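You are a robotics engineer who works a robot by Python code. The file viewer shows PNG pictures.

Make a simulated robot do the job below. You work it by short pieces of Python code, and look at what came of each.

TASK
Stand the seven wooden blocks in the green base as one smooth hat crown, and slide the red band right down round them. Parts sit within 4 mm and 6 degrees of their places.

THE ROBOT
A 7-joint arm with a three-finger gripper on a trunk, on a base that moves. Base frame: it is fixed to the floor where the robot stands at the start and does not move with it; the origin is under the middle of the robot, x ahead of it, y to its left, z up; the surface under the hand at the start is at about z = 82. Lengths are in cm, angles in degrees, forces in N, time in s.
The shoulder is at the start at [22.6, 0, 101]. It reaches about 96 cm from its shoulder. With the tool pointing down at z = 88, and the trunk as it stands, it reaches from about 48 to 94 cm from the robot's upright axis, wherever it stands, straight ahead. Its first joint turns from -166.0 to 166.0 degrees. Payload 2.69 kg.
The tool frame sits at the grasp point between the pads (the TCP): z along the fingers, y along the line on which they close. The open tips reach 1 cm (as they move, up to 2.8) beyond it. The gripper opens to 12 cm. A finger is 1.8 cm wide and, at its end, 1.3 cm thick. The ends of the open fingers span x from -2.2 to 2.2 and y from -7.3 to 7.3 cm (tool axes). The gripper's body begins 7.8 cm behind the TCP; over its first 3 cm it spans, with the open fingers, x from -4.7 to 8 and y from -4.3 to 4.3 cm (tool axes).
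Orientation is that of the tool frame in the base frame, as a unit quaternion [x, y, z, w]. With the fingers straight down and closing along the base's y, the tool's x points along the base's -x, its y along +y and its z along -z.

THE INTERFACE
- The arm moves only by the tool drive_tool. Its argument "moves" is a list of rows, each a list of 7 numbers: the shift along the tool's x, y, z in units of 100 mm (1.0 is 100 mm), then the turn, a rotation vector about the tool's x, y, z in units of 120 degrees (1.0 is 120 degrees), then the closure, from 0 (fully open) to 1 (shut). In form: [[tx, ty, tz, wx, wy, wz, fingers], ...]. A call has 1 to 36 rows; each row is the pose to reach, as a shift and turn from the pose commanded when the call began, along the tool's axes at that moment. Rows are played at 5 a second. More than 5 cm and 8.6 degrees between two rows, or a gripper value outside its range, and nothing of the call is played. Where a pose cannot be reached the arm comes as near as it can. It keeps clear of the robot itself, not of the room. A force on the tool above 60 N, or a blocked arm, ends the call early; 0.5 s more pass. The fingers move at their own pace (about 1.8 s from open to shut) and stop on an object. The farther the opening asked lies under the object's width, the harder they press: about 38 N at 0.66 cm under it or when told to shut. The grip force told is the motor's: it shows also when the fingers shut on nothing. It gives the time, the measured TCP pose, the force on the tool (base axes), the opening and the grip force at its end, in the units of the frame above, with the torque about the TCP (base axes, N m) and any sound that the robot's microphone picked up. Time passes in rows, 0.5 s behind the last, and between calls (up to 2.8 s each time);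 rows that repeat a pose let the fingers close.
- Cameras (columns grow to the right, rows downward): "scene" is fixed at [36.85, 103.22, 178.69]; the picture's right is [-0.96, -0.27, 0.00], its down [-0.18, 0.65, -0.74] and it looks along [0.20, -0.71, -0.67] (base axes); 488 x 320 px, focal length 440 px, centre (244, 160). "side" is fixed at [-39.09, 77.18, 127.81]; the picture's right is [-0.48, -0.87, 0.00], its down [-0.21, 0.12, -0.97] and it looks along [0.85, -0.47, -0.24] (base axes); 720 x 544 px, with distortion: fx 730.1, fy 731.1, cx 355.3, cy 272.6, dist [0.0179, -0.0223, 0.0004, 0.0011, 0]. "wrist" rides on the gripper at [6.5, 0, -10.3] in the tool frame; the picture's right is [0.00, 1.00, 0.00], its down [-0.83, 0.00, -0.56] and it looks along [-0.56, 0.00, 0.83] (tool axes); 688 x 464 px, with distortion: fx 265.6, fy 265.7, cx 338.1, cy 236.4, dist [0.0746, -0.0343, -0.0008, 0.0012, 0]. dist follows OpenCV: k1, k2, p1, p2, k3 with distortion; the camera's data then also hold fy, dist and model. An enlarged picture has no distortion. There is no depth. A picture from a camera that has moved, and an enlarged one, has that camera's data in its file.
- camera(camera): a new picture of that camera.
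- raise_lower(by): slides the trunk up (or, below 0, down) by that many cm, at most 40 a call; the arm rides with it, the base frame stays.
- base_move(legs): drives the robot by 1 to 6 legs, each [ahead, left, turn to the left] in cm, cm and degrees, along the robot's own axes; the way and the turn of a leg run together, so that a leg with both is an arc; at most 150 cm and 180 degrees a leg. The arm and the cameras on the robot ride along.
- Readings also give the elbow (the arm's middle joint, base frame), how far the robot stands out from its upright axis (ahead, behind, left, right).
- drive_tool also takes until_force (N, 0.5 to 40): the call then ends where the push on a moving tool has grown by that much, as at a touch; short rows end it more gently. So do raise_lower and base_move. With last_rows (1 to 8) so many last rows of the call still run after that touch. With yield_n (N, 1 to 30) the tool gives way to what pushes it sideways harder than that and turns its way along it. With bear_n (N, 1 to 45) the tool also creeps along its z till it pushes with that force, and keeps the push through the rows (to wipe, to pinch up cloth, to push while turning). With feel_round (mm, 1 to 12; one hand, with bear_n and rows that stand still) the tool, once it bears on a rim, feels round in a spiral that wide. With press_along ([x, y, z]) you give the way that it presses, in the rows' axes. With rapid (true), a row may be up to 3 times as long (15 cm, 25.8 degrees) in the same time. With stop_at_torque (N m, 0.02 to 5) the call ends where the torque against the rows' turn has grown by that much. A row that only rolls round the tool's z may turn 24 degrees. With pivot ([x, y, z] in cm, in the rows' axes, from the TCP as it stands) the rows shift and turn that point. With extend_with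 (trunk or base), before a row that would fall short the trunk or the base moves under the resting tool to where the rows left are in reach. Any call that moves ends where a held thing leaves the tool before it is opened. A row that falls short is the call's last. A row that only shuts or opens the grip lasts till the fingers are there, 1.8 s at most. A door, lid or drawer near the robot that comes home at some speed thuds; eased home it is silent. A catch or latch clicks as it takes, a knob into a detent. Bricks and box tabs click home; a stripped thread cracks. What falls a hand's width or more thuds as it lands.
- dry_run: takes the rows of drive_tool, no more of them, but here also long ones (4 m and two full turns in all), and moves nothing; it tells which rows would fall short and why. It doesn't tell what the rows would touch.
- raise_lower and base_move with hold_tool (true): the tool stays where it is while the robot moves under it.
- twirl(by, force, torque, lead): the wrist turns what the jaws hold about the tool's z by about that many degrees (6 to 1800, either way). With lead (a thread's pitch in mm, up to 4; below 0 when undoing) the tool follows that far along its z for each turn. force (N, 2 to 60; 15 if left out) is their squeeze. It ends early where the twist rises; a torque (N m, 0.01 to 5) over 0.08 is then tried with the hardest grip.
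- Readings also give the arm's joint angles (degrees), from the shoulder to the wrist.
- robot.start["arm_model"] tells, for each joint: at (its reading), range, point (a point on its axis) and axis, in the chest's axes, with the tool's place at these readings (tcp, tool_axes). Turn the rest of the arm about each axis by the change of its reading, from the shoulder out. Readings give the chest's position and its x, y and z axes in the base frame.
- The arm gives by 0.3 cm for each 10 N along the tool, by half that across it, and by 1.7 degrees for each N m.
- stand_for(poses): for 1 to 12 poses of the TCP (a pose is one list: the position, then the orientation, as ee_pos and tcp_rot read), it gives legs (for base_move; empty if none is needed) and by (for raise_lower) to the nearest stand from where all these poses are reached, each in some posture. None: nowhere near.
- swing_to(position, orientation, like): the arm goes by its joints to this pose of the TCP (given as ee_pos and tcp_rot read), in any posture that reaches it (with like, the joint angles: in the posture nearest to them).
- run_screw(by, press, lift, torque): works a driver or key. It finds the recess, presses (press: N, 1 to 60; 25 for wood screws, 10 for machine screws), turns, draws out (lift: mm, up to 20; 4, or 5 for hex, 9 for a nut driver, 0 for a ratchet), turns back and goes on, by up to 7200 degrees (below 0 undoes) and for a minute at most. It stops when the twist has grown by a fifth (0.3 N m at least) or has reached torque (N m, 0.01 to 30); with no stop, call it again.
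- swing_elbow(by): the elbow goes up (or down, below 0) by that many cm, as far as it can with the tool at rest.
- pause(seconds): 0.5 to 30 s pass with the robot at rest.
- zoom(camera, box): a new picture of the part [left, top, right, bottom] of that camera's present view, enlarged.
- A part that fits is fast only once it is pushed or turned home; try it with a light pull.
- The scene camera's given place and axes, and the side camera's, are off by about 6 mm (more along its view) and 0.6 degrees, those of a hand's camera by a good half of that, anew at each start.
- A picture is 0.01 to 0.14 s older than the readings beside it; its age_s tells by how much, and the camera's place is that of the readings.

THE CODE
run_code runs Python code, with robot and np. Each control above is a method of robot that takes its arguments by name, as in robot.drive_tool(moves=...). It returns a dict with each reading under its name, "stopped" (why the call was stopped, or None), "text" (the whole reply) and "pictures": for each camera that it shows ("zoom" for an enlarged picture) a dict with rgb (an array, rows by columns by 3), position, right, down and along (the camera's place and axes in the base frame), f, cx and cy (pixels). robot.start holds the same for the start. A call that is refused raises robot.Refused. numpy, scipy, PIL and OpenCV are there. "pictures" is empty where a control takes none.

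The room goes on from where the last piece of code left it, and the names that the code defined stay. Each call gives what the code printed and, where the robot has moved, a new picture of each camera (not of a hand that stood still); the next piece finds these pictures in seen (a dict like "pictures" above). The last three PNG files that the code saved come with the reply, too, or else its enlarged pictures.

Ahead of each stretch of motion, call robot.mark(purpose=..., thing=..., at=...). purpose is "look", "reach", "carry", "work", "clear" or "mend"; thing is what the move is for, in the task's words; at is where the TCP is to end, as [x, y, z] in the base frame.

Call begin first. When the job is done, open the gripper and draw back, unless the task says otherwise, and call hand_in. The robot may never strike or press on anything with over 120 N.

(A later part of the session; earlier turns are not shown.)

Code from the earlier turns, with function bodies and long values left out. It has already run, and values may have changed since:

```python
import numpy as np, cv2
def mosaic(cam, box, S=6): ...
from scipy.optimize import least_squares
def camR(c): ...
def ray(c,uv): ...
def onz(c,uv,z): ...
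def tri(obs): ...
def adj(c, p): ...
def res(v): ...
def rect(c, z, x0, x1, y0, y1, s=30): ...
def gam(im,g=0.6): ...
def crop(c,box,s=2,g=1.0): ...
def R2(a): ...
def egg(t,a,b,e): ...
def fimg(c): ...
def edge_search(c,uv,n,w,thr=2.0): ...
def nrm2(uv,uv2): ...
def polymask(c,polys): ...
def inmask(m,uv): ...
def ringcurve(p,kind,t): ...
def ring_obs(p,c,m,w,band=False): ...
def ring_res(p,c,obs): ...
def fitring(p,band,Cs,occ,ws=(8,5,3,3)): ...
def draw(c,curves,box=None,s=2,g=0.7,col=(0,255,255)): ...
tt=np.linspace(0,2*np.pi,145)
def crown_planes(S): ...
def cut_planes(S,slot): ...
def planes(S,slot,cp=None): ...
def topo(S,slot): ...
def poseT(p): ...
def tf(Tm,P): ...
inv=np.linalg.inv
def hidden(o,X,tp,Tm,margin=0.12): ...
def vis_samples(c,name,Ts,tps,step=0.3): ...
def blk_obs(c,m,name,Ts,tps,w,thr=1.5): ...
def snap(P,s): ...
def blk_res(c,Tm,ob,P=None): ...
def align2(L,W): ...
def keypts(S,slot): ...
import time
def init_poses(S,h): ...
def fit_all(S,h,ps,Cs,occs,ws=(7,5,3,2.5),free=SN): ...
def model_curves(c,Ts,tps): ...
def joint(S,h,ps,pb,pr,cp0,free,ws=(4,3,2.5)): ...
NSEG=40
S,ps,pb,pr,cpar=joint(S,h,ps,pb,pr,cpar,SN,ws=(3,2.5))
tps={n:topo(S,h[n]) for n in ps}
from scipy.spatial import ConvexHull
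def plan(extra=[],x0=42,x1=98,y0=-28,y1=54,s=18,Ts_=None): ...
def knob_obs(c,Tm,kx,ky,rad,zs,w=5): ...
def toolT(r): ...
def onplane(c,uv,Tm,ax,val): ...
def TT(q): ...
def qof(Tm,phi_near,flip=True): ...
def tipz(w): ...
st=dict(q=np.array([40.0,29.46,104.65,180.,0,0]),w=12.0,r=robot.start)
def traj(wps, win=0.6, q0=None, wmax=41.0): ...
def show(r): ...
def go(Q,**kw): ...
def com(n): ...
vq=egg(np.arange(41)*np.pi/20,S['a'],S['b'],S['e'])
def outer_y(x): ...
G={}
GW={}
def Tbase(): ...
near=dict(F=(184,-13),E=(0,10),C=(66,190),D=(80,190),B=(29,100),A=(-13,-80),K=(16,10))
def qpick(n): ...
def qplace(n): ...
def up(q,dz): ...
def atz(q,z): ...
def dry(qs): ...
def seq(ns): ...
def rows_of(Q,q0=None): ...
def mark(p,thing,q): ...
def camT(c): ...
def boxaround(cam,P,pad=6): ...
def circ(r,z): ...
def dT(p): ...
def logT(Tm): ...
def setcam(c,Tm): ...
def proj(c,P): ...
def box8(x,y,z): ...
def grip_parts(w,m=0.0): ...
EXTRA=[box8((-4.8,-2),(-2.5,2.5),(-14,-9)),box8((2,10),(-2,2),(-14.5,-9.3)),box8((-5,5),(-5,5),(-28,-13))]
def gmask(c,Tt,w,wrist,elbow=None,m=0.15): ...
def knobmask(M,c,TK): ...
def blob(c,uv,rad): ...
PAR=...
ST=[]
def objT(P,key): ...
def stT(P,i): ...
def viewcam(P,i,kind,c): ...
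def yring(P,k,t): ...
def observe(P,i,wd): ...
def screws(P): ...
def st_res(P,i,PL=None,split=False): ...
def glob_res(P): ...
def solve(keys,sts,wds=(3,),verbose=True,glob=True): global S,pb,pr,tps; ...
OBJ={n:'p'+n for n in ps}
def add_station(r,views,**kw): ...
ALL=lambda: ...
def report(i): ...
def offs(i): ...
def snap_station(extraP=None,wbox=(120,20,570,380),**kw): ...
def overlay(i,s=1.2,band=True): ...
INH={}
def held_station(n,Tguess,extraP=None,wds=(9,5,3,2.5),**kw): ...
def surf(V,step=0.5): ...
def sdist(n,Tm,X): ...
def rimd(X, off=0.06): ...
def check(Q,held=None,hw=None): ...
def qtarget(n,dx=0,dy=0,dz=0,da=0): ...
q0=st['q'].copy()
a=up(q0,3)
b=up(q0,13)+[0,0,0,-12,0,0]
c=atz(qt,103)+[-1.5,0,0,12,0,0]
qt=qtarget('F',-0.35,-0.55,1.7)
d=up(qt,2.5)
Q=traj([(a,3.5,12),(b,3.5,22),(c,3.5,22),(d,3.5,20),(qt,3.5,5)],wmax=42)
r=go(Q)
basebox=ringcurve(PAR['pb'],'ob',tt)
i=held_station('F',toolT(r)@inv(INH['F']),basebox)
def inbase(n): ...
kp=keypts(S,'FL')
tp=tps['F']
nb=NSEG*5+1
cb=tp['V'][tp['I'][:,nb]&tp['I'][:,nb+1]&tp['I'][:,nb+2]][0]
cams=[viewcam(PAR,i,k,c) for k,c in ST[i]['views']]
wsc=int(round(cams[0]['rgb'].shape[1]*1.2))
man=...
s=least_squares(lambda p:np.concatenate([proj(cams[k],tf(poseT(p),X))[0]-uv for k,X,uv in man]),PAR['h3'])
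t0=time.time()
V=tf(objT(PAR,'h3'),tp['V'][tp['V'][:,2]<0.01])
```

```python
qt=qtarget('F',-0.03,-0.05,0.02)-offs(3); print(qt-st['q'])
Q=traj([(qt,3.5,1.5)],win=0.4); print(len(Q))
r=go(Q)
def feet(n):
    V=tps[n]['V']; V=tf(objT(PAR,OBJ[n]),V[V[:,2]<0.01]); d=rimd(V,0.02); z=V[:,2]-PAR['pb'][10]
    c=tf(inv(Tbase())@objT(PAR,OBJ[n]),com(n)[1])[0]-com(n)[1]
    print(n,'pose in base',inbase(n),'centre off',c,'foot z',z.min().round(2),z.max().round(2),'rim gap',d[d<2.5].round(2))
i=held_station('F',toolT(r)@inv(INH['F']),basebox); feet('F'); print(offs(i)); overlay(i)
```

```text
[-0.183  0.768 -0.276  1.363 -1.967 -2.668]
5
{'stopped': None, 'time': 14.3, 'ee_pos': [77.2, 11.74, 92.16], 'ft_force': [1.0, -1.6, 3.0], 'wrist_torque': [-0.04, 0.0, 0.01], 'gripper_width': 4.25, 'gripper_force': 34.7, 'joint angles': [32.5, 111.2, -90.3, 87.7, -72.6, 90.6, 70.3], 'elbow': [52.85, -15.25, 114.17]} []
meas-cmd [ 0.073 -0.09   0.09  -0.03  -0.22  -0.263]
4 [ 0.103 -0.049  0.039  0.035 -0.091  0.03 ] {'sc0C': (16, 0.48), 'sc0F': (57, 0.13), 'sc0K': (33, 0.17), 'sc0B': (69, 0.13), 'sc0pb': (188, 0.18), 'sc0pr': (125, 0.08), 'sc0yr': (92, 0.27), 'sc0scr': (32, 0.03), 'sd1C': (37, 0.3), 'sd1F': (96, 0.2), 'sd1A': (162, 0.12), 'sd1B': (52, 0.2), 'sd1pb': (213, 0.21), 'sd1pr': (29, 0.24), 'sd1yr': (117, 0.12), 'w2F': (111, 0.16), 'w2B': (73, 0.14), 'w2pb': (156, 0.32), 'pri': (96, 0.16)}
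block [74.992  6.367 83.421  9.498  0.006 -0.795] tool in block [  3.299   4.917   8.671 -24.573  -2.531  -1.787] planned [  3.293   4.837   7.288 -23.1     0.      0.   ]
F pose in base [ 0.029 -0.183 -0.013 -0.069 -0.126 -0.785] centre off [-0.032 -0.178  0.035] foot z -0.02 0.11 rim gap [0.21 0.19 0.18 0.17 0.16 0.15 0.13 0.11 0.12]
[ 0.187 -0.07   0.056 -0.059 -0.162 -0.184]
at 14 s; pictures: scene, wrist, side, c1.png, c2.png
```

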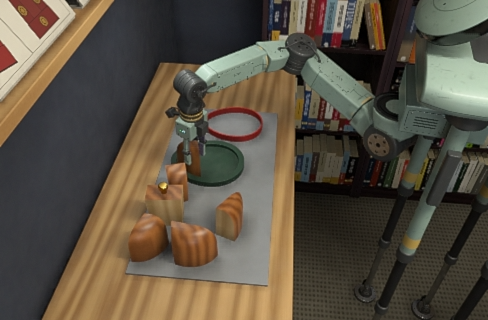

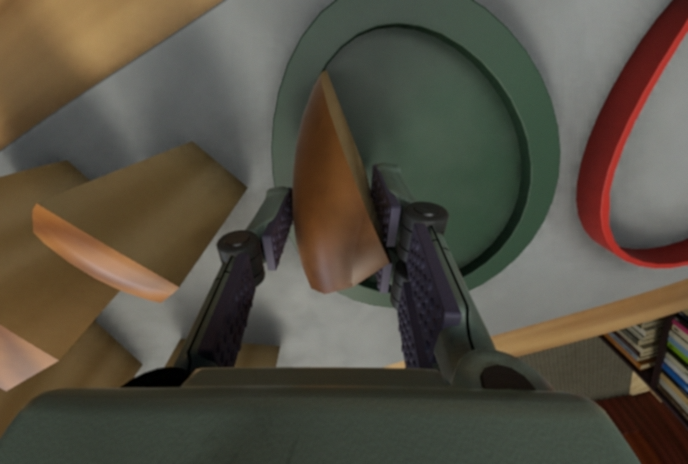

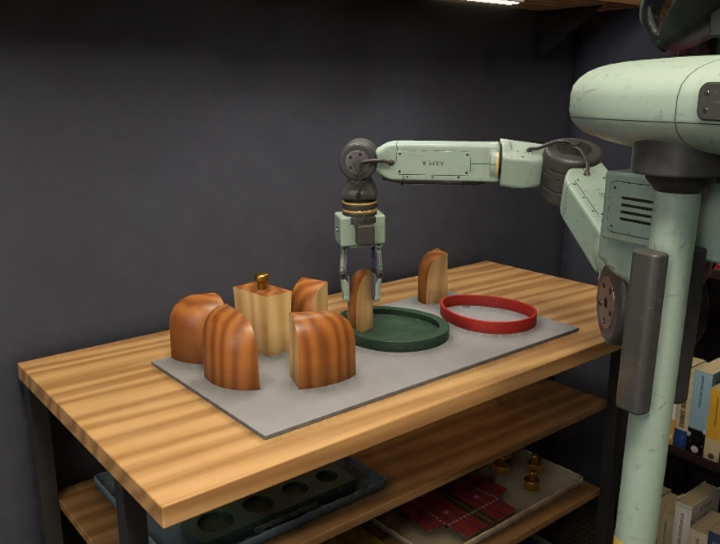

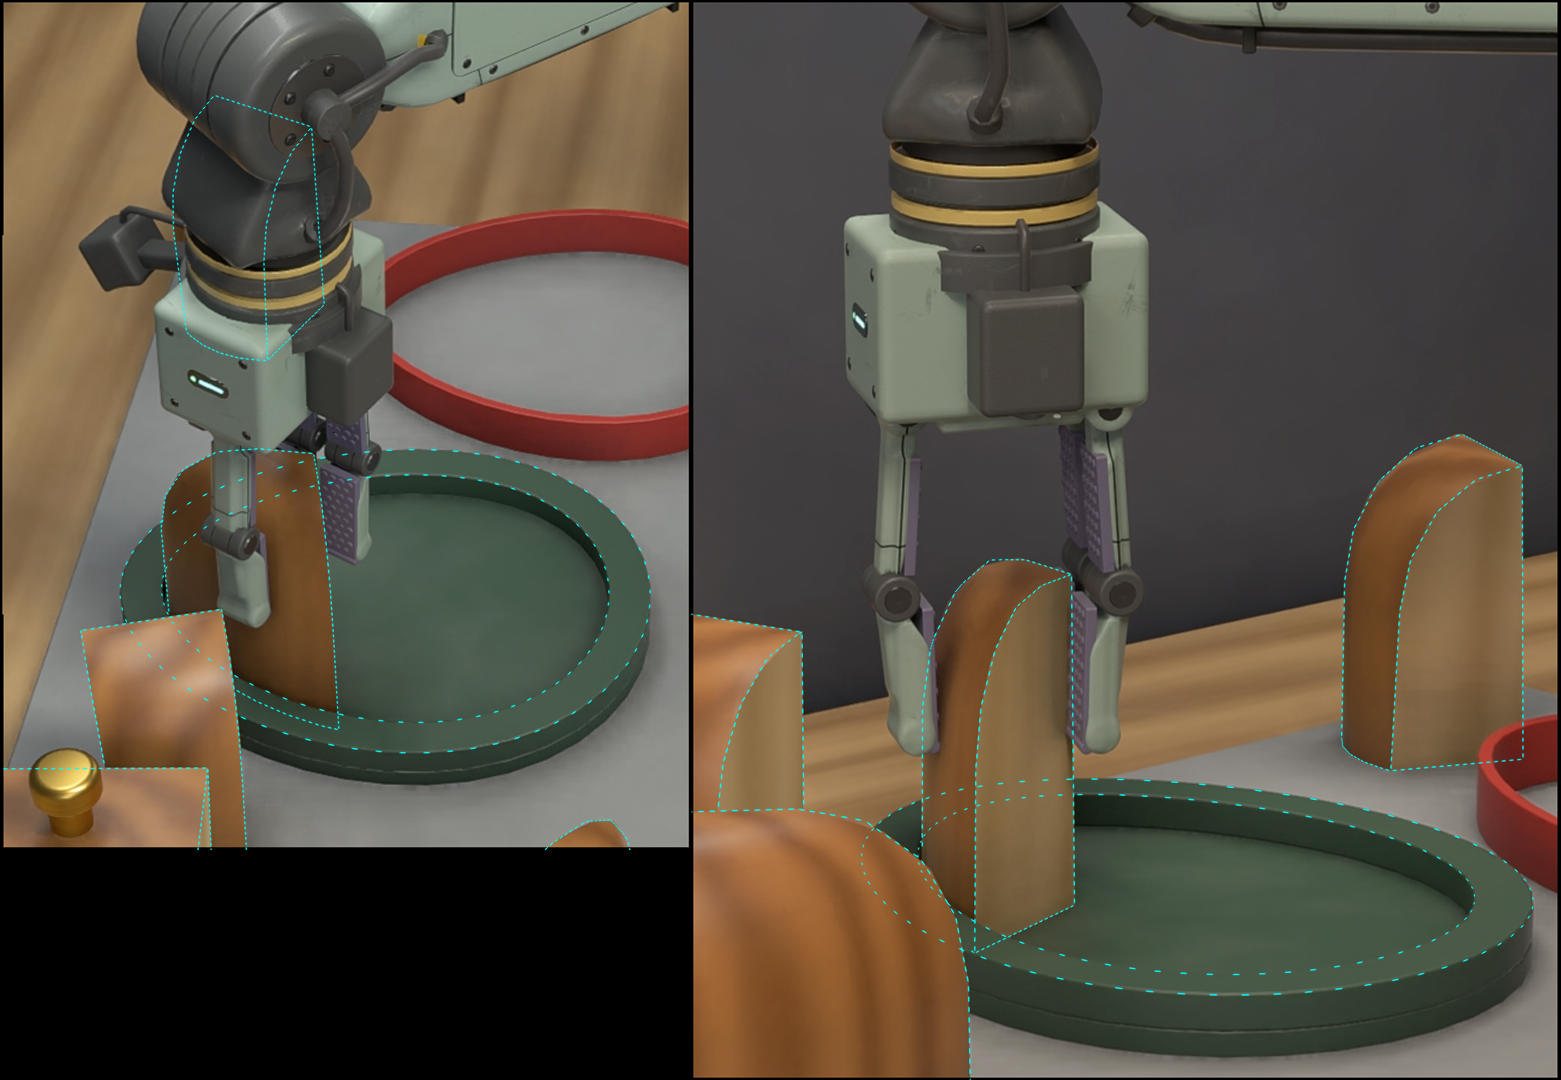

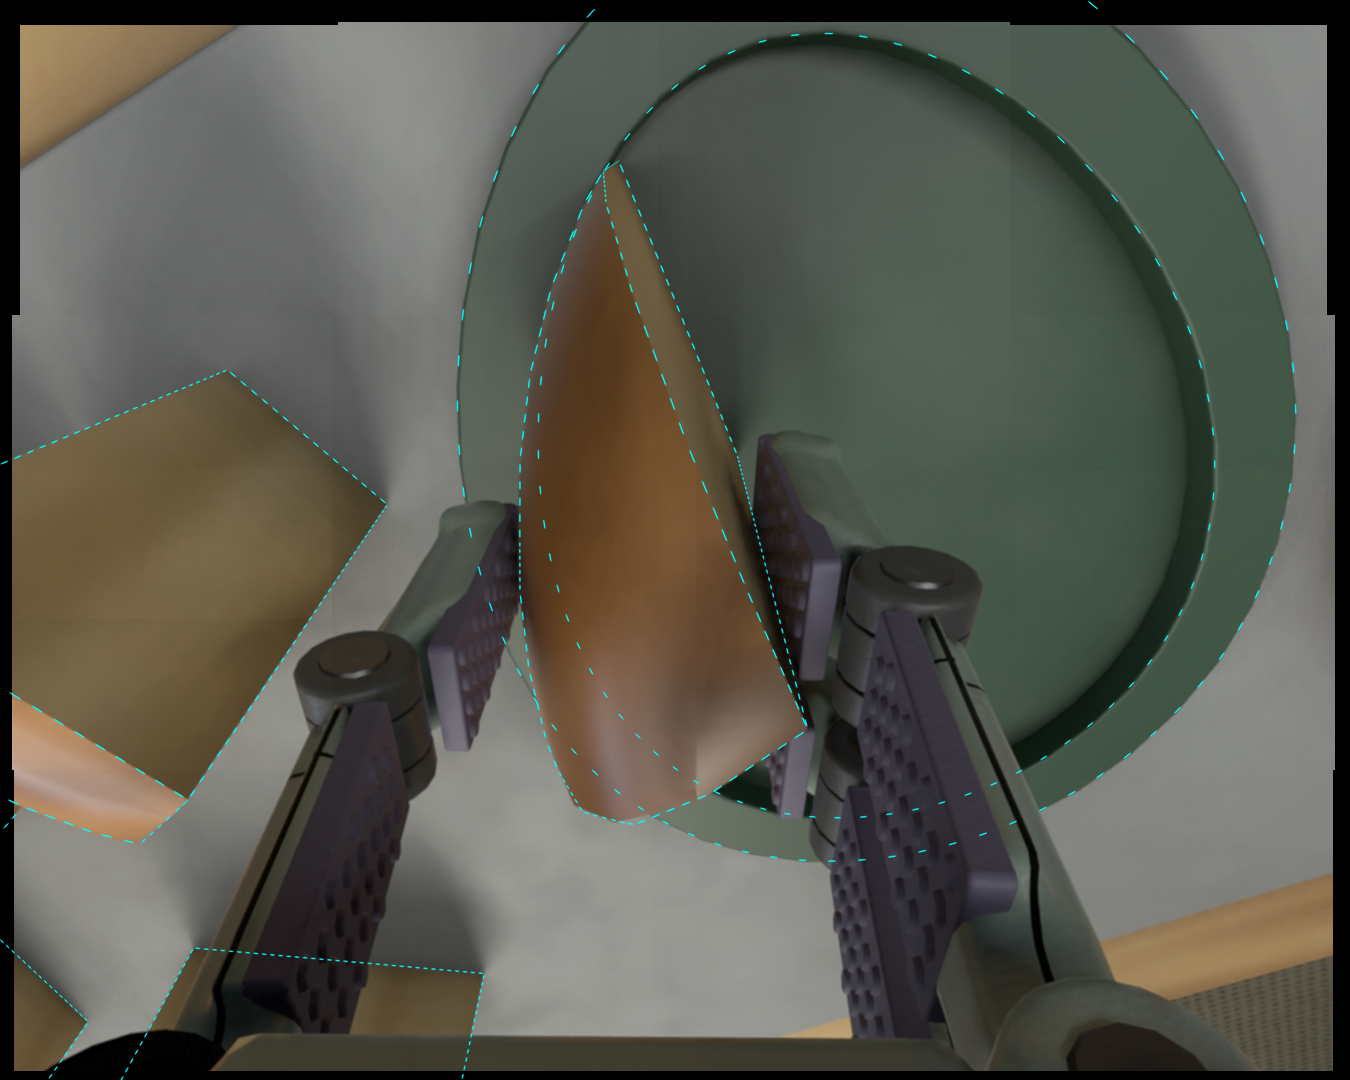

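```python
def set_grasps(ZT):
    global vq
    vq=egg(np.arange(41)*np.pi/20,S['a'],S['b'],S['e']); yi=S['w0']+S['g']+S['ty']*ZT
    for n,xc,sg in(('E',-2.5,1),('C',1.3,-1),('D',-3.5,-1)):
        yo=outer_y(np.linspace(xc-0.9,xc+0.9,19)).max(); GW[n]=yo-yi
        G[n]=np.array([xc,sg*(yo+yi)/2,ZT+tipz(GW[n]),0 if sg>0 else 180,0,0])
    for n,xi,sg in(('A',S['xf'],1),('B',S['xb'],-1)):
        xi=xi+S['g']+S['tx']*ZT; GW[n]=S['a']-xi; G[n]=np.array([sg*(xi+S['a'])/2,0,ZT+tipz(GW[n]),-90*sg,0,0])
set_grasps(3.6)
OFF=np.array([0.18,0.08,0.0,-0.05,-0.18,-0.13])
def cdir(dx,dy): return np.r_[R2(PAR['pb'][2])@[dx,dy],0,0,0,0]
q1=st['q']+cdir(0.03,0.13)
Qr=np.array([np.r_[q1,3.5],np.r_[q1,4.3],np.r_[q1,5.3],np.r_[q1,6.2]])
qe=qpick('E')-OFF
a=atz(q1,98.0); a[4:]=0
Q1=traj([(a,6.6,14),(atz(qe,99.3)+[-0.5,-8,0,0,0,0],8,25),(atz(qe,98.6),8,20),(atz(qe,97.0),8,8)],q0=Qr[-1])
Q=np.vstack([Qr,Q1]); check(Q[3:]); 
stq=dict(st); st['q']=q1; st['w']=6.2; m=check(Q1); st.update(stq)
assert m>0.5
mark('clear','F',a); r=go(Qr)
mark('reach','E',qpick('E')); r=go(Q1)
def put_down(n):
    p=PAR[OBJ[n]]; OBJ[n]='q%s%d'%(n,len(ST)); PAR[OBJ[n]]=p[[0,1,3]].copy() if len(p)>3 else p.copy()
def free_station(ns,wds=(8,5,3,2.5),**kw):
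    for n in ns: put_down(n)
    crown=np.vstack([basebox,basebox+[0,0,13]]); i=snap_station(crown,**kw)
    solve(['t%d'%i]+[OBJ[n] for n in ns],[i],wds,glob=False)
    for n in ns: feet(n)
    print('offs',offs(i)); return i
i=free_station('F'); overlay(i,1)
```

```text
14 rows; max step 4.97 3.64 {('grip', 'F'): (-0.41, 4.5), ('grip', 'B'): (0.6, 4.5), ('grip', 'K'): (2.27, 6.5), ('grip', 'C'): (2.46, 11.5), ('grip', 'E'): (1.63, 14.0)}
13 rows; max step 4.97 3.64 {('grip', 'F'): (-0.41, 3.5), ('grip', 'B'): (0.6, 3.5), ('grip', 'K'): (2.27, 5.5), ('grip', 'C'): (2.46, 10.5), ('grip', 'E'): (1.63, 13.0)}
Traceback (most recent call last):
  File "code27", line 20, in <module>
    assert m>0.5
           ^^^^^
AssertionError
at 14 s; pictures: none, as the robot has not moved
```

```python
a=atz(q1,100.3); a[4:]=0
Q1=traj([(a,6.4,12),(atz(qe,100.3)+[-0.5,-4,0,0,0,0],8,22),(atz(qe,97.0),8,10)],q0=Qr[-1],win=0.5)
def check_from(q7,Q,**kw):
    stq=dict(st); st['q']=q7[:6]; st['w']=q7[6]
    try: return check(Q,**kw)
    finally: st.update(stq)
m=check_from(Qr[-1],Q1)
assert m>0.5
mark('clear','F',a); r=go(Qr)
mark('reach','E',qpick('E')); r=go(Q1)
def put_down(n):
    p=PAR[OBJ[n]]; OBJ[n]='q%s%d'%(n,len(ST)); PAR[OBJ[n]]=p[[0,1,3]].copy() if len(p)>3 else p.copy()
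def free_station(ns,wds=(8,5,3,2.5),**kw):
    for n in ns: put_down(n)
    crown=np.vstack([basebox,basebox+[0,0,13]]); i=snap_station(crown,**kw)
    solve(['t%d'%i]+[OBJ[n] for n in ns],[i],wds,glob=False)
    for n in ns: feet(n)
    print('offs',offs(i)); return i
i=free_station('F'); overlay(i,1)
```

```text
15 rows; max step 4.35 2.77 {('grip', 'F'): (0.63, 0.5), ('grip', 'B'): (1.26, 0.5), ('grip', 'C'): (2.5, 12.5), ('grip', 'E'): (1.63, 15.0)}
{'stopped': None, 'time': 15.3, 'ee_pos': [77.14, 11.84, 91.99], 'ft_force': [-0.9, -0.2, 0.4], 'wrist_torque': [0.0, -0.02, -0.02], 'gripper_width': 6.15, 'gripper_force': 0.1, 'joint angles': [32.1, 111.1, -90.5, 87.4, -72.5, 90.8, 70.1], 'elbow': [52.85, -14.9, 113.96]} [('mean force', [0.12, 0.03, 0.45])]
meas-cmd [ 0.005 -0.123 -0.08  -0.03  -0.303 -0.021]
{'stopped': None, 'time': 18.6, 'ee_pos': [67.71, 41.84, 97.11], 'ft_force': [-0.2, 0.8, 0.3], 'wrist_torque': [0.0, 0.0, 0.01], 'gripper_width': 7.97, 'gripper_force': 0.0, 'joint angles': [-8.5, 112.8, -92.8, 64.8, -67.8, 97.1, 71.6], 'elbow': [55.15, 8.47, 115.14]} []
meas-cmd [ 0.077  0.069  0.11  -0.052  0.042  0.219]
5 [ 0.013 -0.006 -0.019 -0.075  0.034 -0.111] {'sc0C': (206, 0.11), 'sc0D': (90, 0.11), 'sc0E': (134, 0.08), 'sc0K': (41, 0.12), 'sc0pb': (83, 0.16), 'sc0yr': (81, 0.17), 'sc0scr': (32, 0.08), 'sd1C': (112, 0.17), 'sd1D': (63, 0.21), 'sd1E': (87, 0.2), 'sd1F': (145, 0.1), 'sd1K': (139, 0.09), 'sd1A': (165, 0.12), 'sd1B': (70, 0.14), 'sd1pb': (214, 0.22), 'sd1pr': (37, 0.12), 'sd1yr': (120, 0.08), 'sd1scr': (32, 0.06), 'w2C': (27, 0.33), 'w2D': (49, 0.17), 'w2E': (191, 0.13), 'w2K': (63, 0.21), 'pri': (96, 0.07)}
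F pose in base [-0.026 -0.006  0.     0.192  0.     0.   ] centre off [-0.042  0.008 -0.   ] foot z 0.0 0.0 rim gap [0.05 0.03 0.03 0.03 0.03 0.04 0.04 0.04 0.07]
offs [ 0.09   0.075  0.129  0.059 -0.032  0.182]
at 19 s; pictures: scene, wrist, side, c2.png
```

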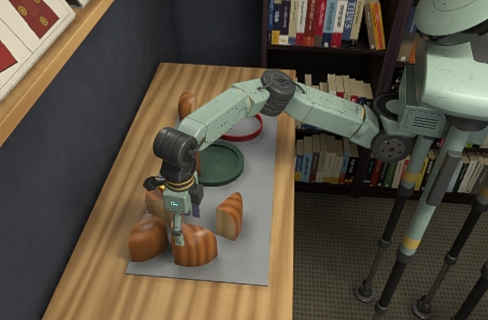

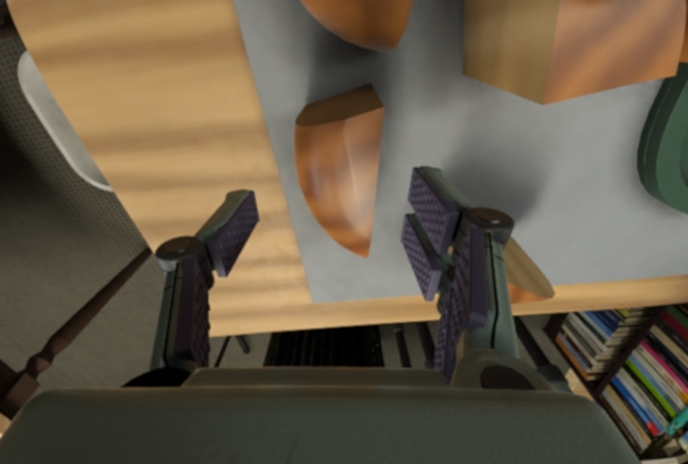

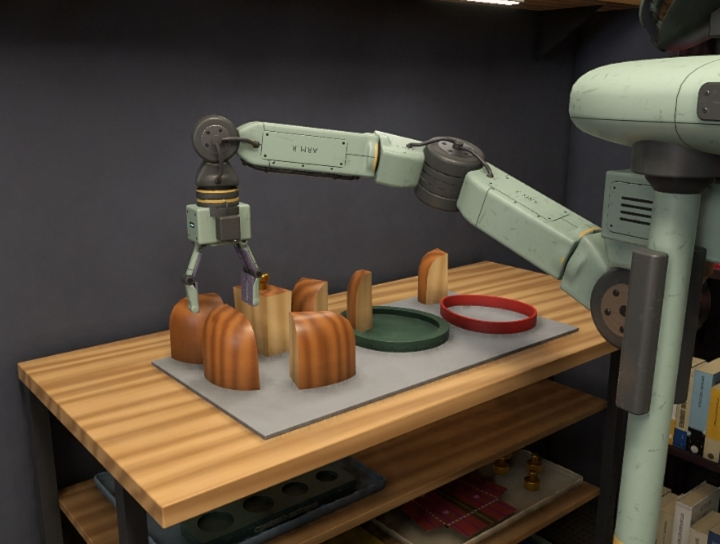

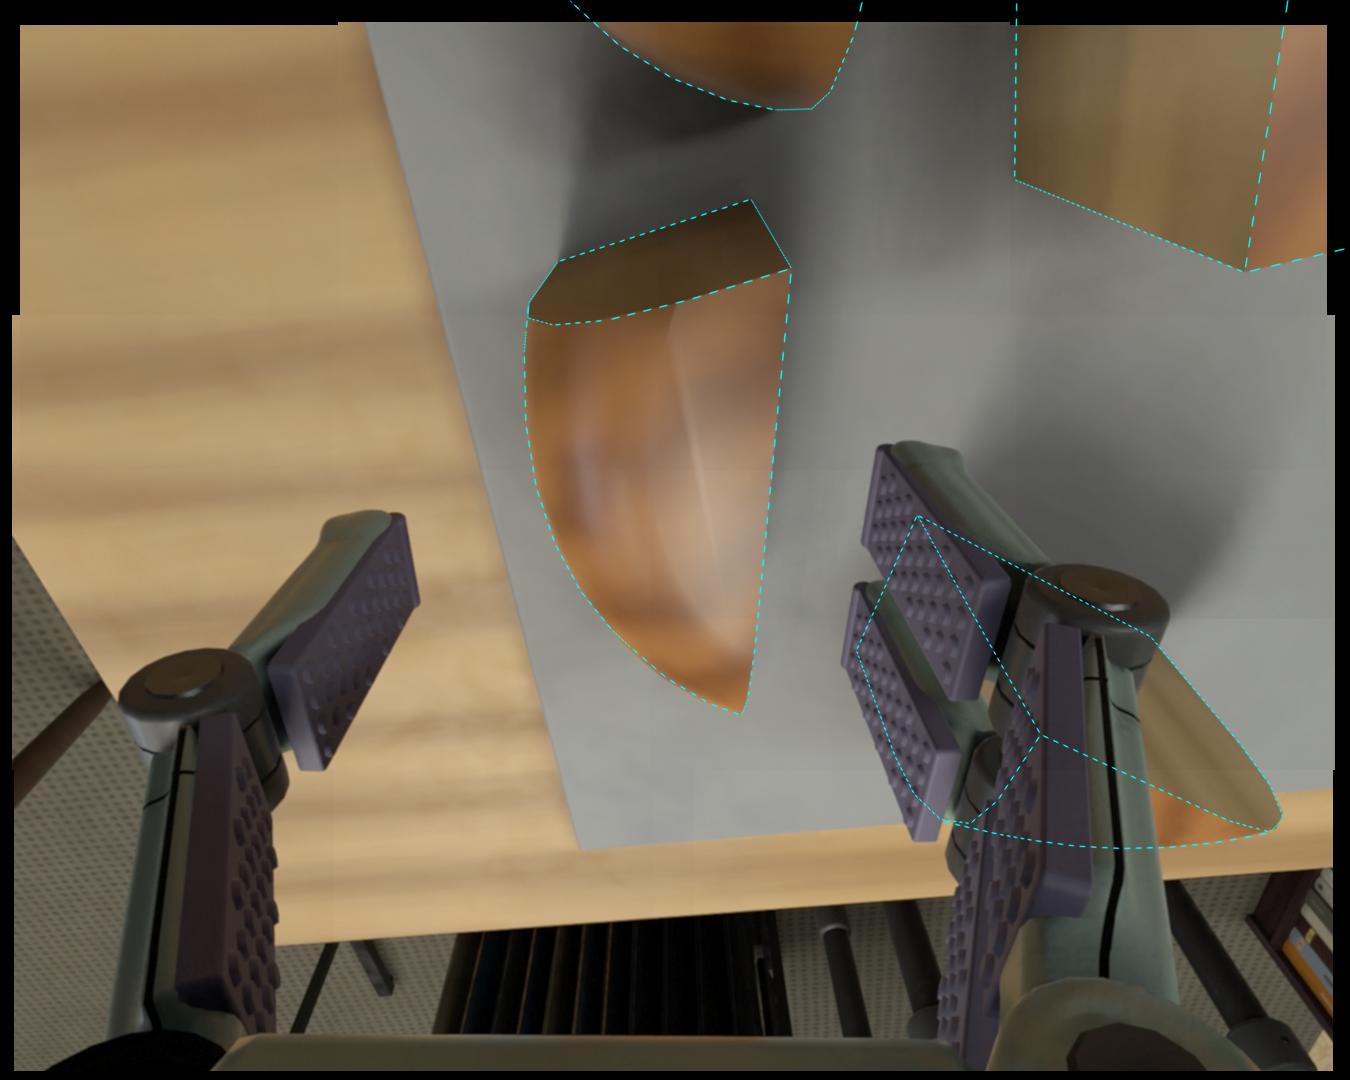

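```python
OFF=np.array([0.1,0.07,0.0,-0.03,-0.12,0.0])
def grasp(n,off=OFF,wopen=1.6):
    qg=qpick(n); qc=qg-off; w=GW[n]
    Q=traj([(atz(qc,95.5),st['w'],9),(qc,w+wopen,9)]); m=check(Q); assert m>0.3
    Q=np.vstack([Q]+[np.r_[qc,x] for x in (w+0.9,w+0.3,w-0.4,w-1.1,w-1.1)])
    mark('reach',n,qg); r=go(Q)
    return held_station(n,poseT(ps[n]))
i=grasp('E')
assert abs(st['r']['gripper_width']-GW['E'])<0.4
mark('carry','E',qtarget('E'))
r=go(traj([(up(st['q'],4),st['w'],10)]))
i=held_station('E',toolT(r)@inv(INH['E']),wds=(14,9,5,3,2.5)); overlay(i,1)
```

```text
8 rows; max step 1.65 0.01 {('grip', 'E'): (0.52, 8.0)}
{'stopped': None, 'time': 22.4, 'ee_pos': [67.72, 41.94, 89.11], 'ft_force': [0.6, -0.5, 0.6], 'wrist_torque': [-0.05, 0.1, 0.06], 'gripper_width': 5.39, 'gripper_force': 36.6, 'joint angles': [-6.7, 107.6, -96.2, 71.3, -71.4, 90.0, 74.4], 'elbow': [56.32, 7.4, 111.51]} [('mean force', [0.12, -0.77, 0.59])]
meas-cmd [ 0.007  0.159  0.083  0.082 -0.12   0.   ]
6 [ 0.032  0.048  0.04   0.011 -0.007 -0.071] {'sc0C': (47, 0.13), 'sc0D': (44, 0.06), 'sc0E': (59, 0.18), 'sc0K': (7, 0.08), 'sc0pb': (1, 0.05), 'sc0yr': (84, 0.19), 'sc0scr': (32, 0.11), 'sd1D': (61, 0.1), 'sd1E': (35, 0.12), 'sd1K': (86, 0.06), 'sd1yr': (120, 0.11), 'sd1scr': (32, 0.07), 'w2C': (26, 0.13), 'w2D': (42, 0.2), 'w2E': (73, 0.09), 'w2K': (23, 0.36), 'pri': (96, 0.13)}
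block [70.552 36.693 82.631  2.712 -0.055  0.068] tool in block [-2.556  5.321  6.441 -0.006  0.064 -0.064] planned [-2.5    5.337  6.407  0.     0.     0.   ]
{'stopped': None, 'time': 23.9, 'ee_pos': [67.76, 41.93, 93.16], 'ft_force': [-0.7, 0.3, -2.2], 'wrist_torque': [0.03, 0.02, -0.03], 'gripper_width': 5.39, 'gripper_force': 36.6, 'joint angles': [-7.4, 110.3, -94.4, 68.6, -69.7, 93.2, 73.1], 'elbow': [55.73, 7.75, 113.21]} []
meas-cmd [ 0.047  0.149  0.133  0.082  0.114 -0.224]
7 [ 0.109  0.015  0.07  -0.062 -0.014 -0.031] {'sc0C': (34, 0.13), 'sc0D': (84, 0.09), 'sc0E': (117, 0.12), 'sc0K': (9, 0.21), 'sc0pb': (12, 0.15), 'sc0yr': (80, 0.18), 'sc0scr': (32, 0.12), 'sd1D': (71, 0.13), 'sd1E': (90, 0.09), 'sd1K': (84, 0.08), 'sd1yr': (120, 0.11), 'sd1scr': (32, 0.13), 'w2C': (36, 0.12), 'w2D': (49, 0.29), 'w2E': (102, 0.07), 'w2K': (40, 0.29), 'pri': (96, 0.08)}
block [70.698 36.741 86.631  2.717  0.155 -0.212] tool in block [-2.555  5.324  6.456 -0.051  0.016 -0.001] planned [-2.5    5.337  6.407  0.     0.     0.   ]
at 24 s; pictures: scene, wrist, side, c1.png, c2.png
```

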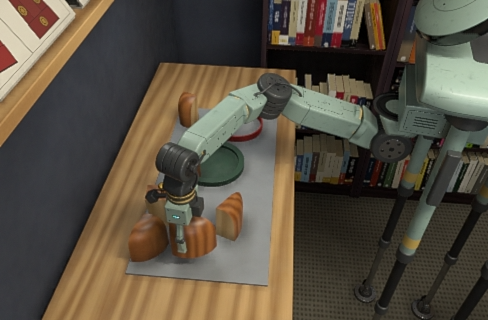

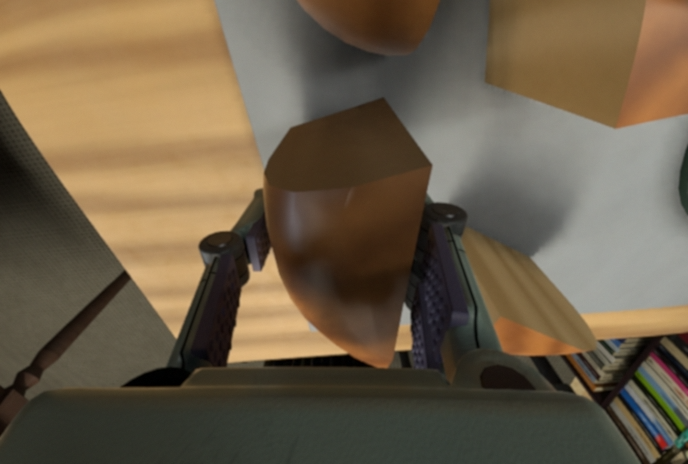

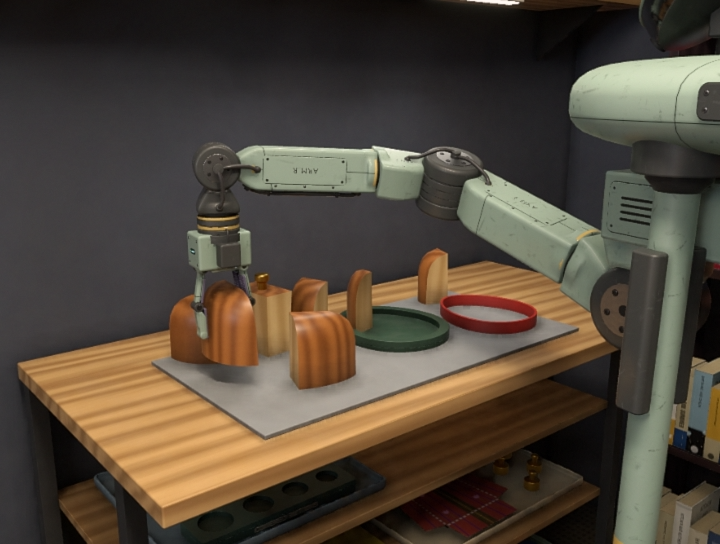

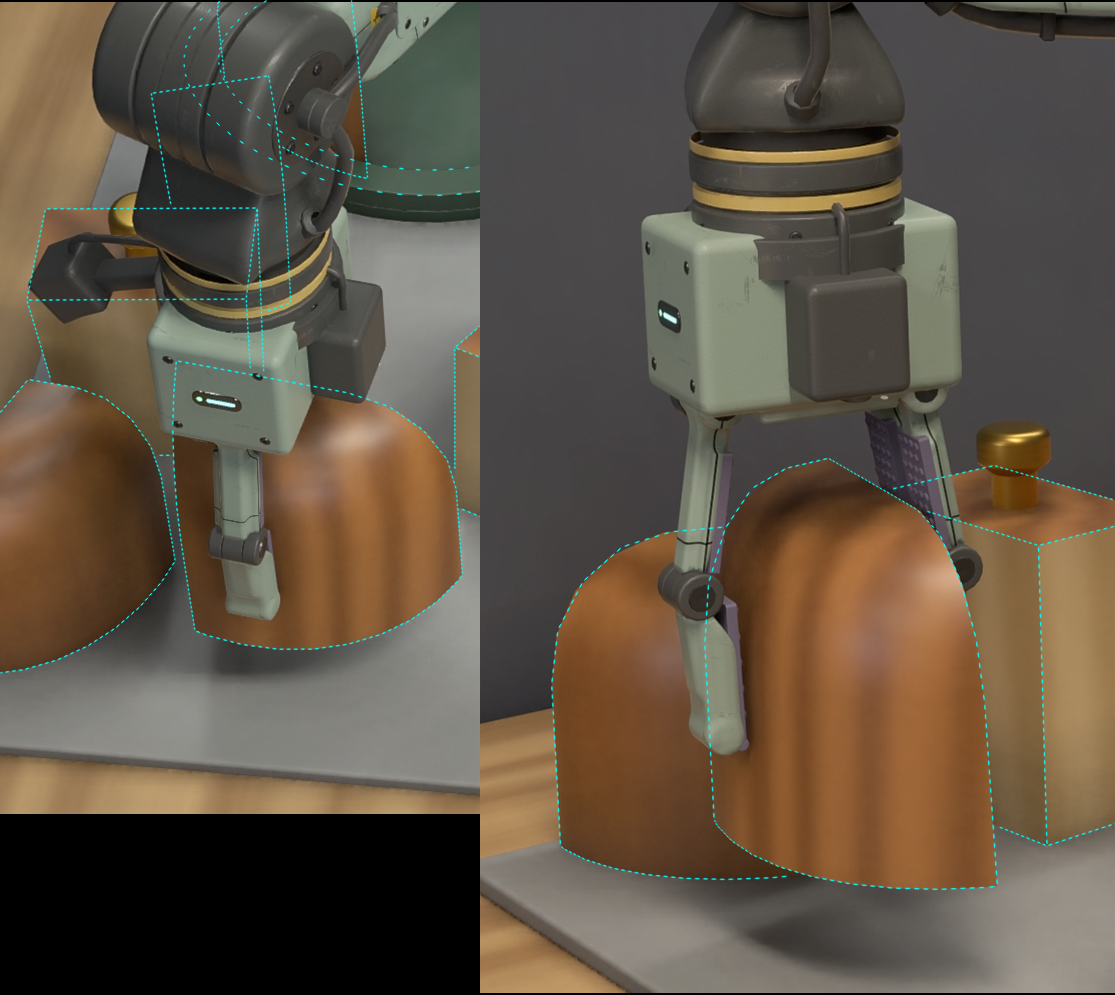

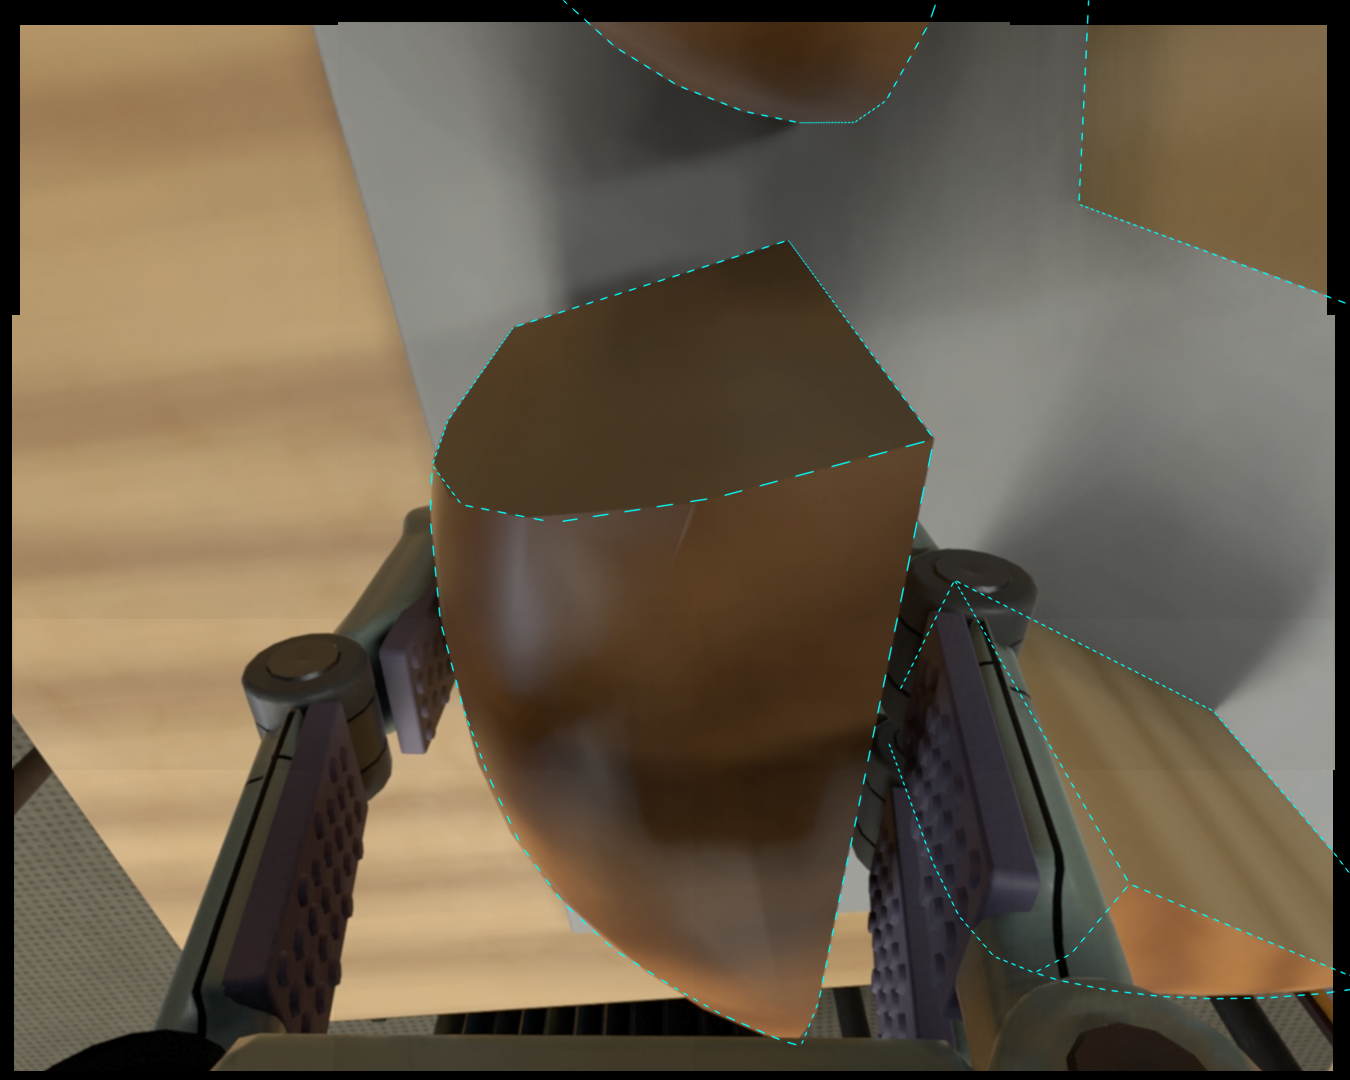

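```python
w=st['w']; q0=st['q'].copy()
qt=qtarget('E',-0.05,-1.6,1.6)-OFF
a=atz(q0,102.8); c=atz(qtarget('E',-1.2,-2.2,0)-OFF,102.8); d=qtarget('E',-0.6,-2.0,4.5)-OFF
Q=traj([(a,w,18),(c,w,22),(d,w,14),(qt,w,5)],win=0.5); m=check(Q,'E'); assert m>0.3
r=go(Q)
i=held_station('E',toolT(r)@inv(INH['E']),basebox); feet('E'); print(offs(i)); overlay(i,1)
```

```text
19 rows; max step 4.33 0.92 {('held', 'D'): (2.11, 1.5), ('held', 'F'): (0.68, 19.0), ('grip', 'F'): (1.99, 19.0), ('held', 'rim'): (0.45, 19.0)}
{'stopped': None, 'time': 28.0, 'ee_pos': [71.79, 9.67, 91.33], 'ft_force': [0.4, -0.2, -2.1], 'wrist_torque': [0.04, -0.02, 0.01], 'gripper_width': 5.39, 'gripper_force': 36.9, 'joint angles': [40.8, 107.0, -83.9, 99.3, -72.1, 92.7, 50.3], 'elbow': [51.12, -19.96, 111.91]} []
meas-cmd [ 0.145 -0.042 -0.159  0.096  0.102 -0.096]
8 [ 0.087 -0.075  0.071  0.073 -0.025 -0.094] {'sc0C': (6, 0.34), 'sc0E': (155, 0.18), 'sc0F': (91, 0.39), 'sc0K': (27, 0.25), 'sc0A': (21, 0.22), 'sc0B': (56, 0.14), 'sc0pb': (107, 0.2), 'sc0pr': (57, 0.09), 'sc0yr': (86, 0.18), 'sc0scr': (32, 0.15), 'sd1C': (26, 0.32), 'sd1E': (100, 0.15), 'sd1F': (75, 0.15), 'sd1A': (141, 0.1), 'sd1pb': (141, 0.2), 'sd1pr': (29, 0.27), 'sd1yr': (120, 0.12), 'sd1scr': (32, 0.15), 'w2C': (32, 0.1), 'w2E': (59, 0.04), 'w2F': (35, 0.97), 'w2B': (45, 0.18), 'w2pb': (81, 0.38), 'w2pr': (48, 0.46), 'pri': (96, 0.23)}
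block [75.291  4.982 84.774  9.743  0.315 -0.034] tool in block [-2.56   5.322  6.46  -0.007 -0.013 -0.021] planned [-2.5    5.337  6.407  0.     0.     0.   ]
E pose in base [ 0.094 -1.598  1.341  0.176  0.305 -0.086] centre off [ 0.071 -1.634  1.362] foot z 1.34 1.38 rim gap [0.47 0.51 0.78 1.03 1.26 1.44 1.56 1.61 1.62 1.59 1.59]
[ 0.218  0.047 -0.23   0.19   0.17  -0.059]
at 28 s; pictures: scene, wrist, side, c1.png, c2.png
```

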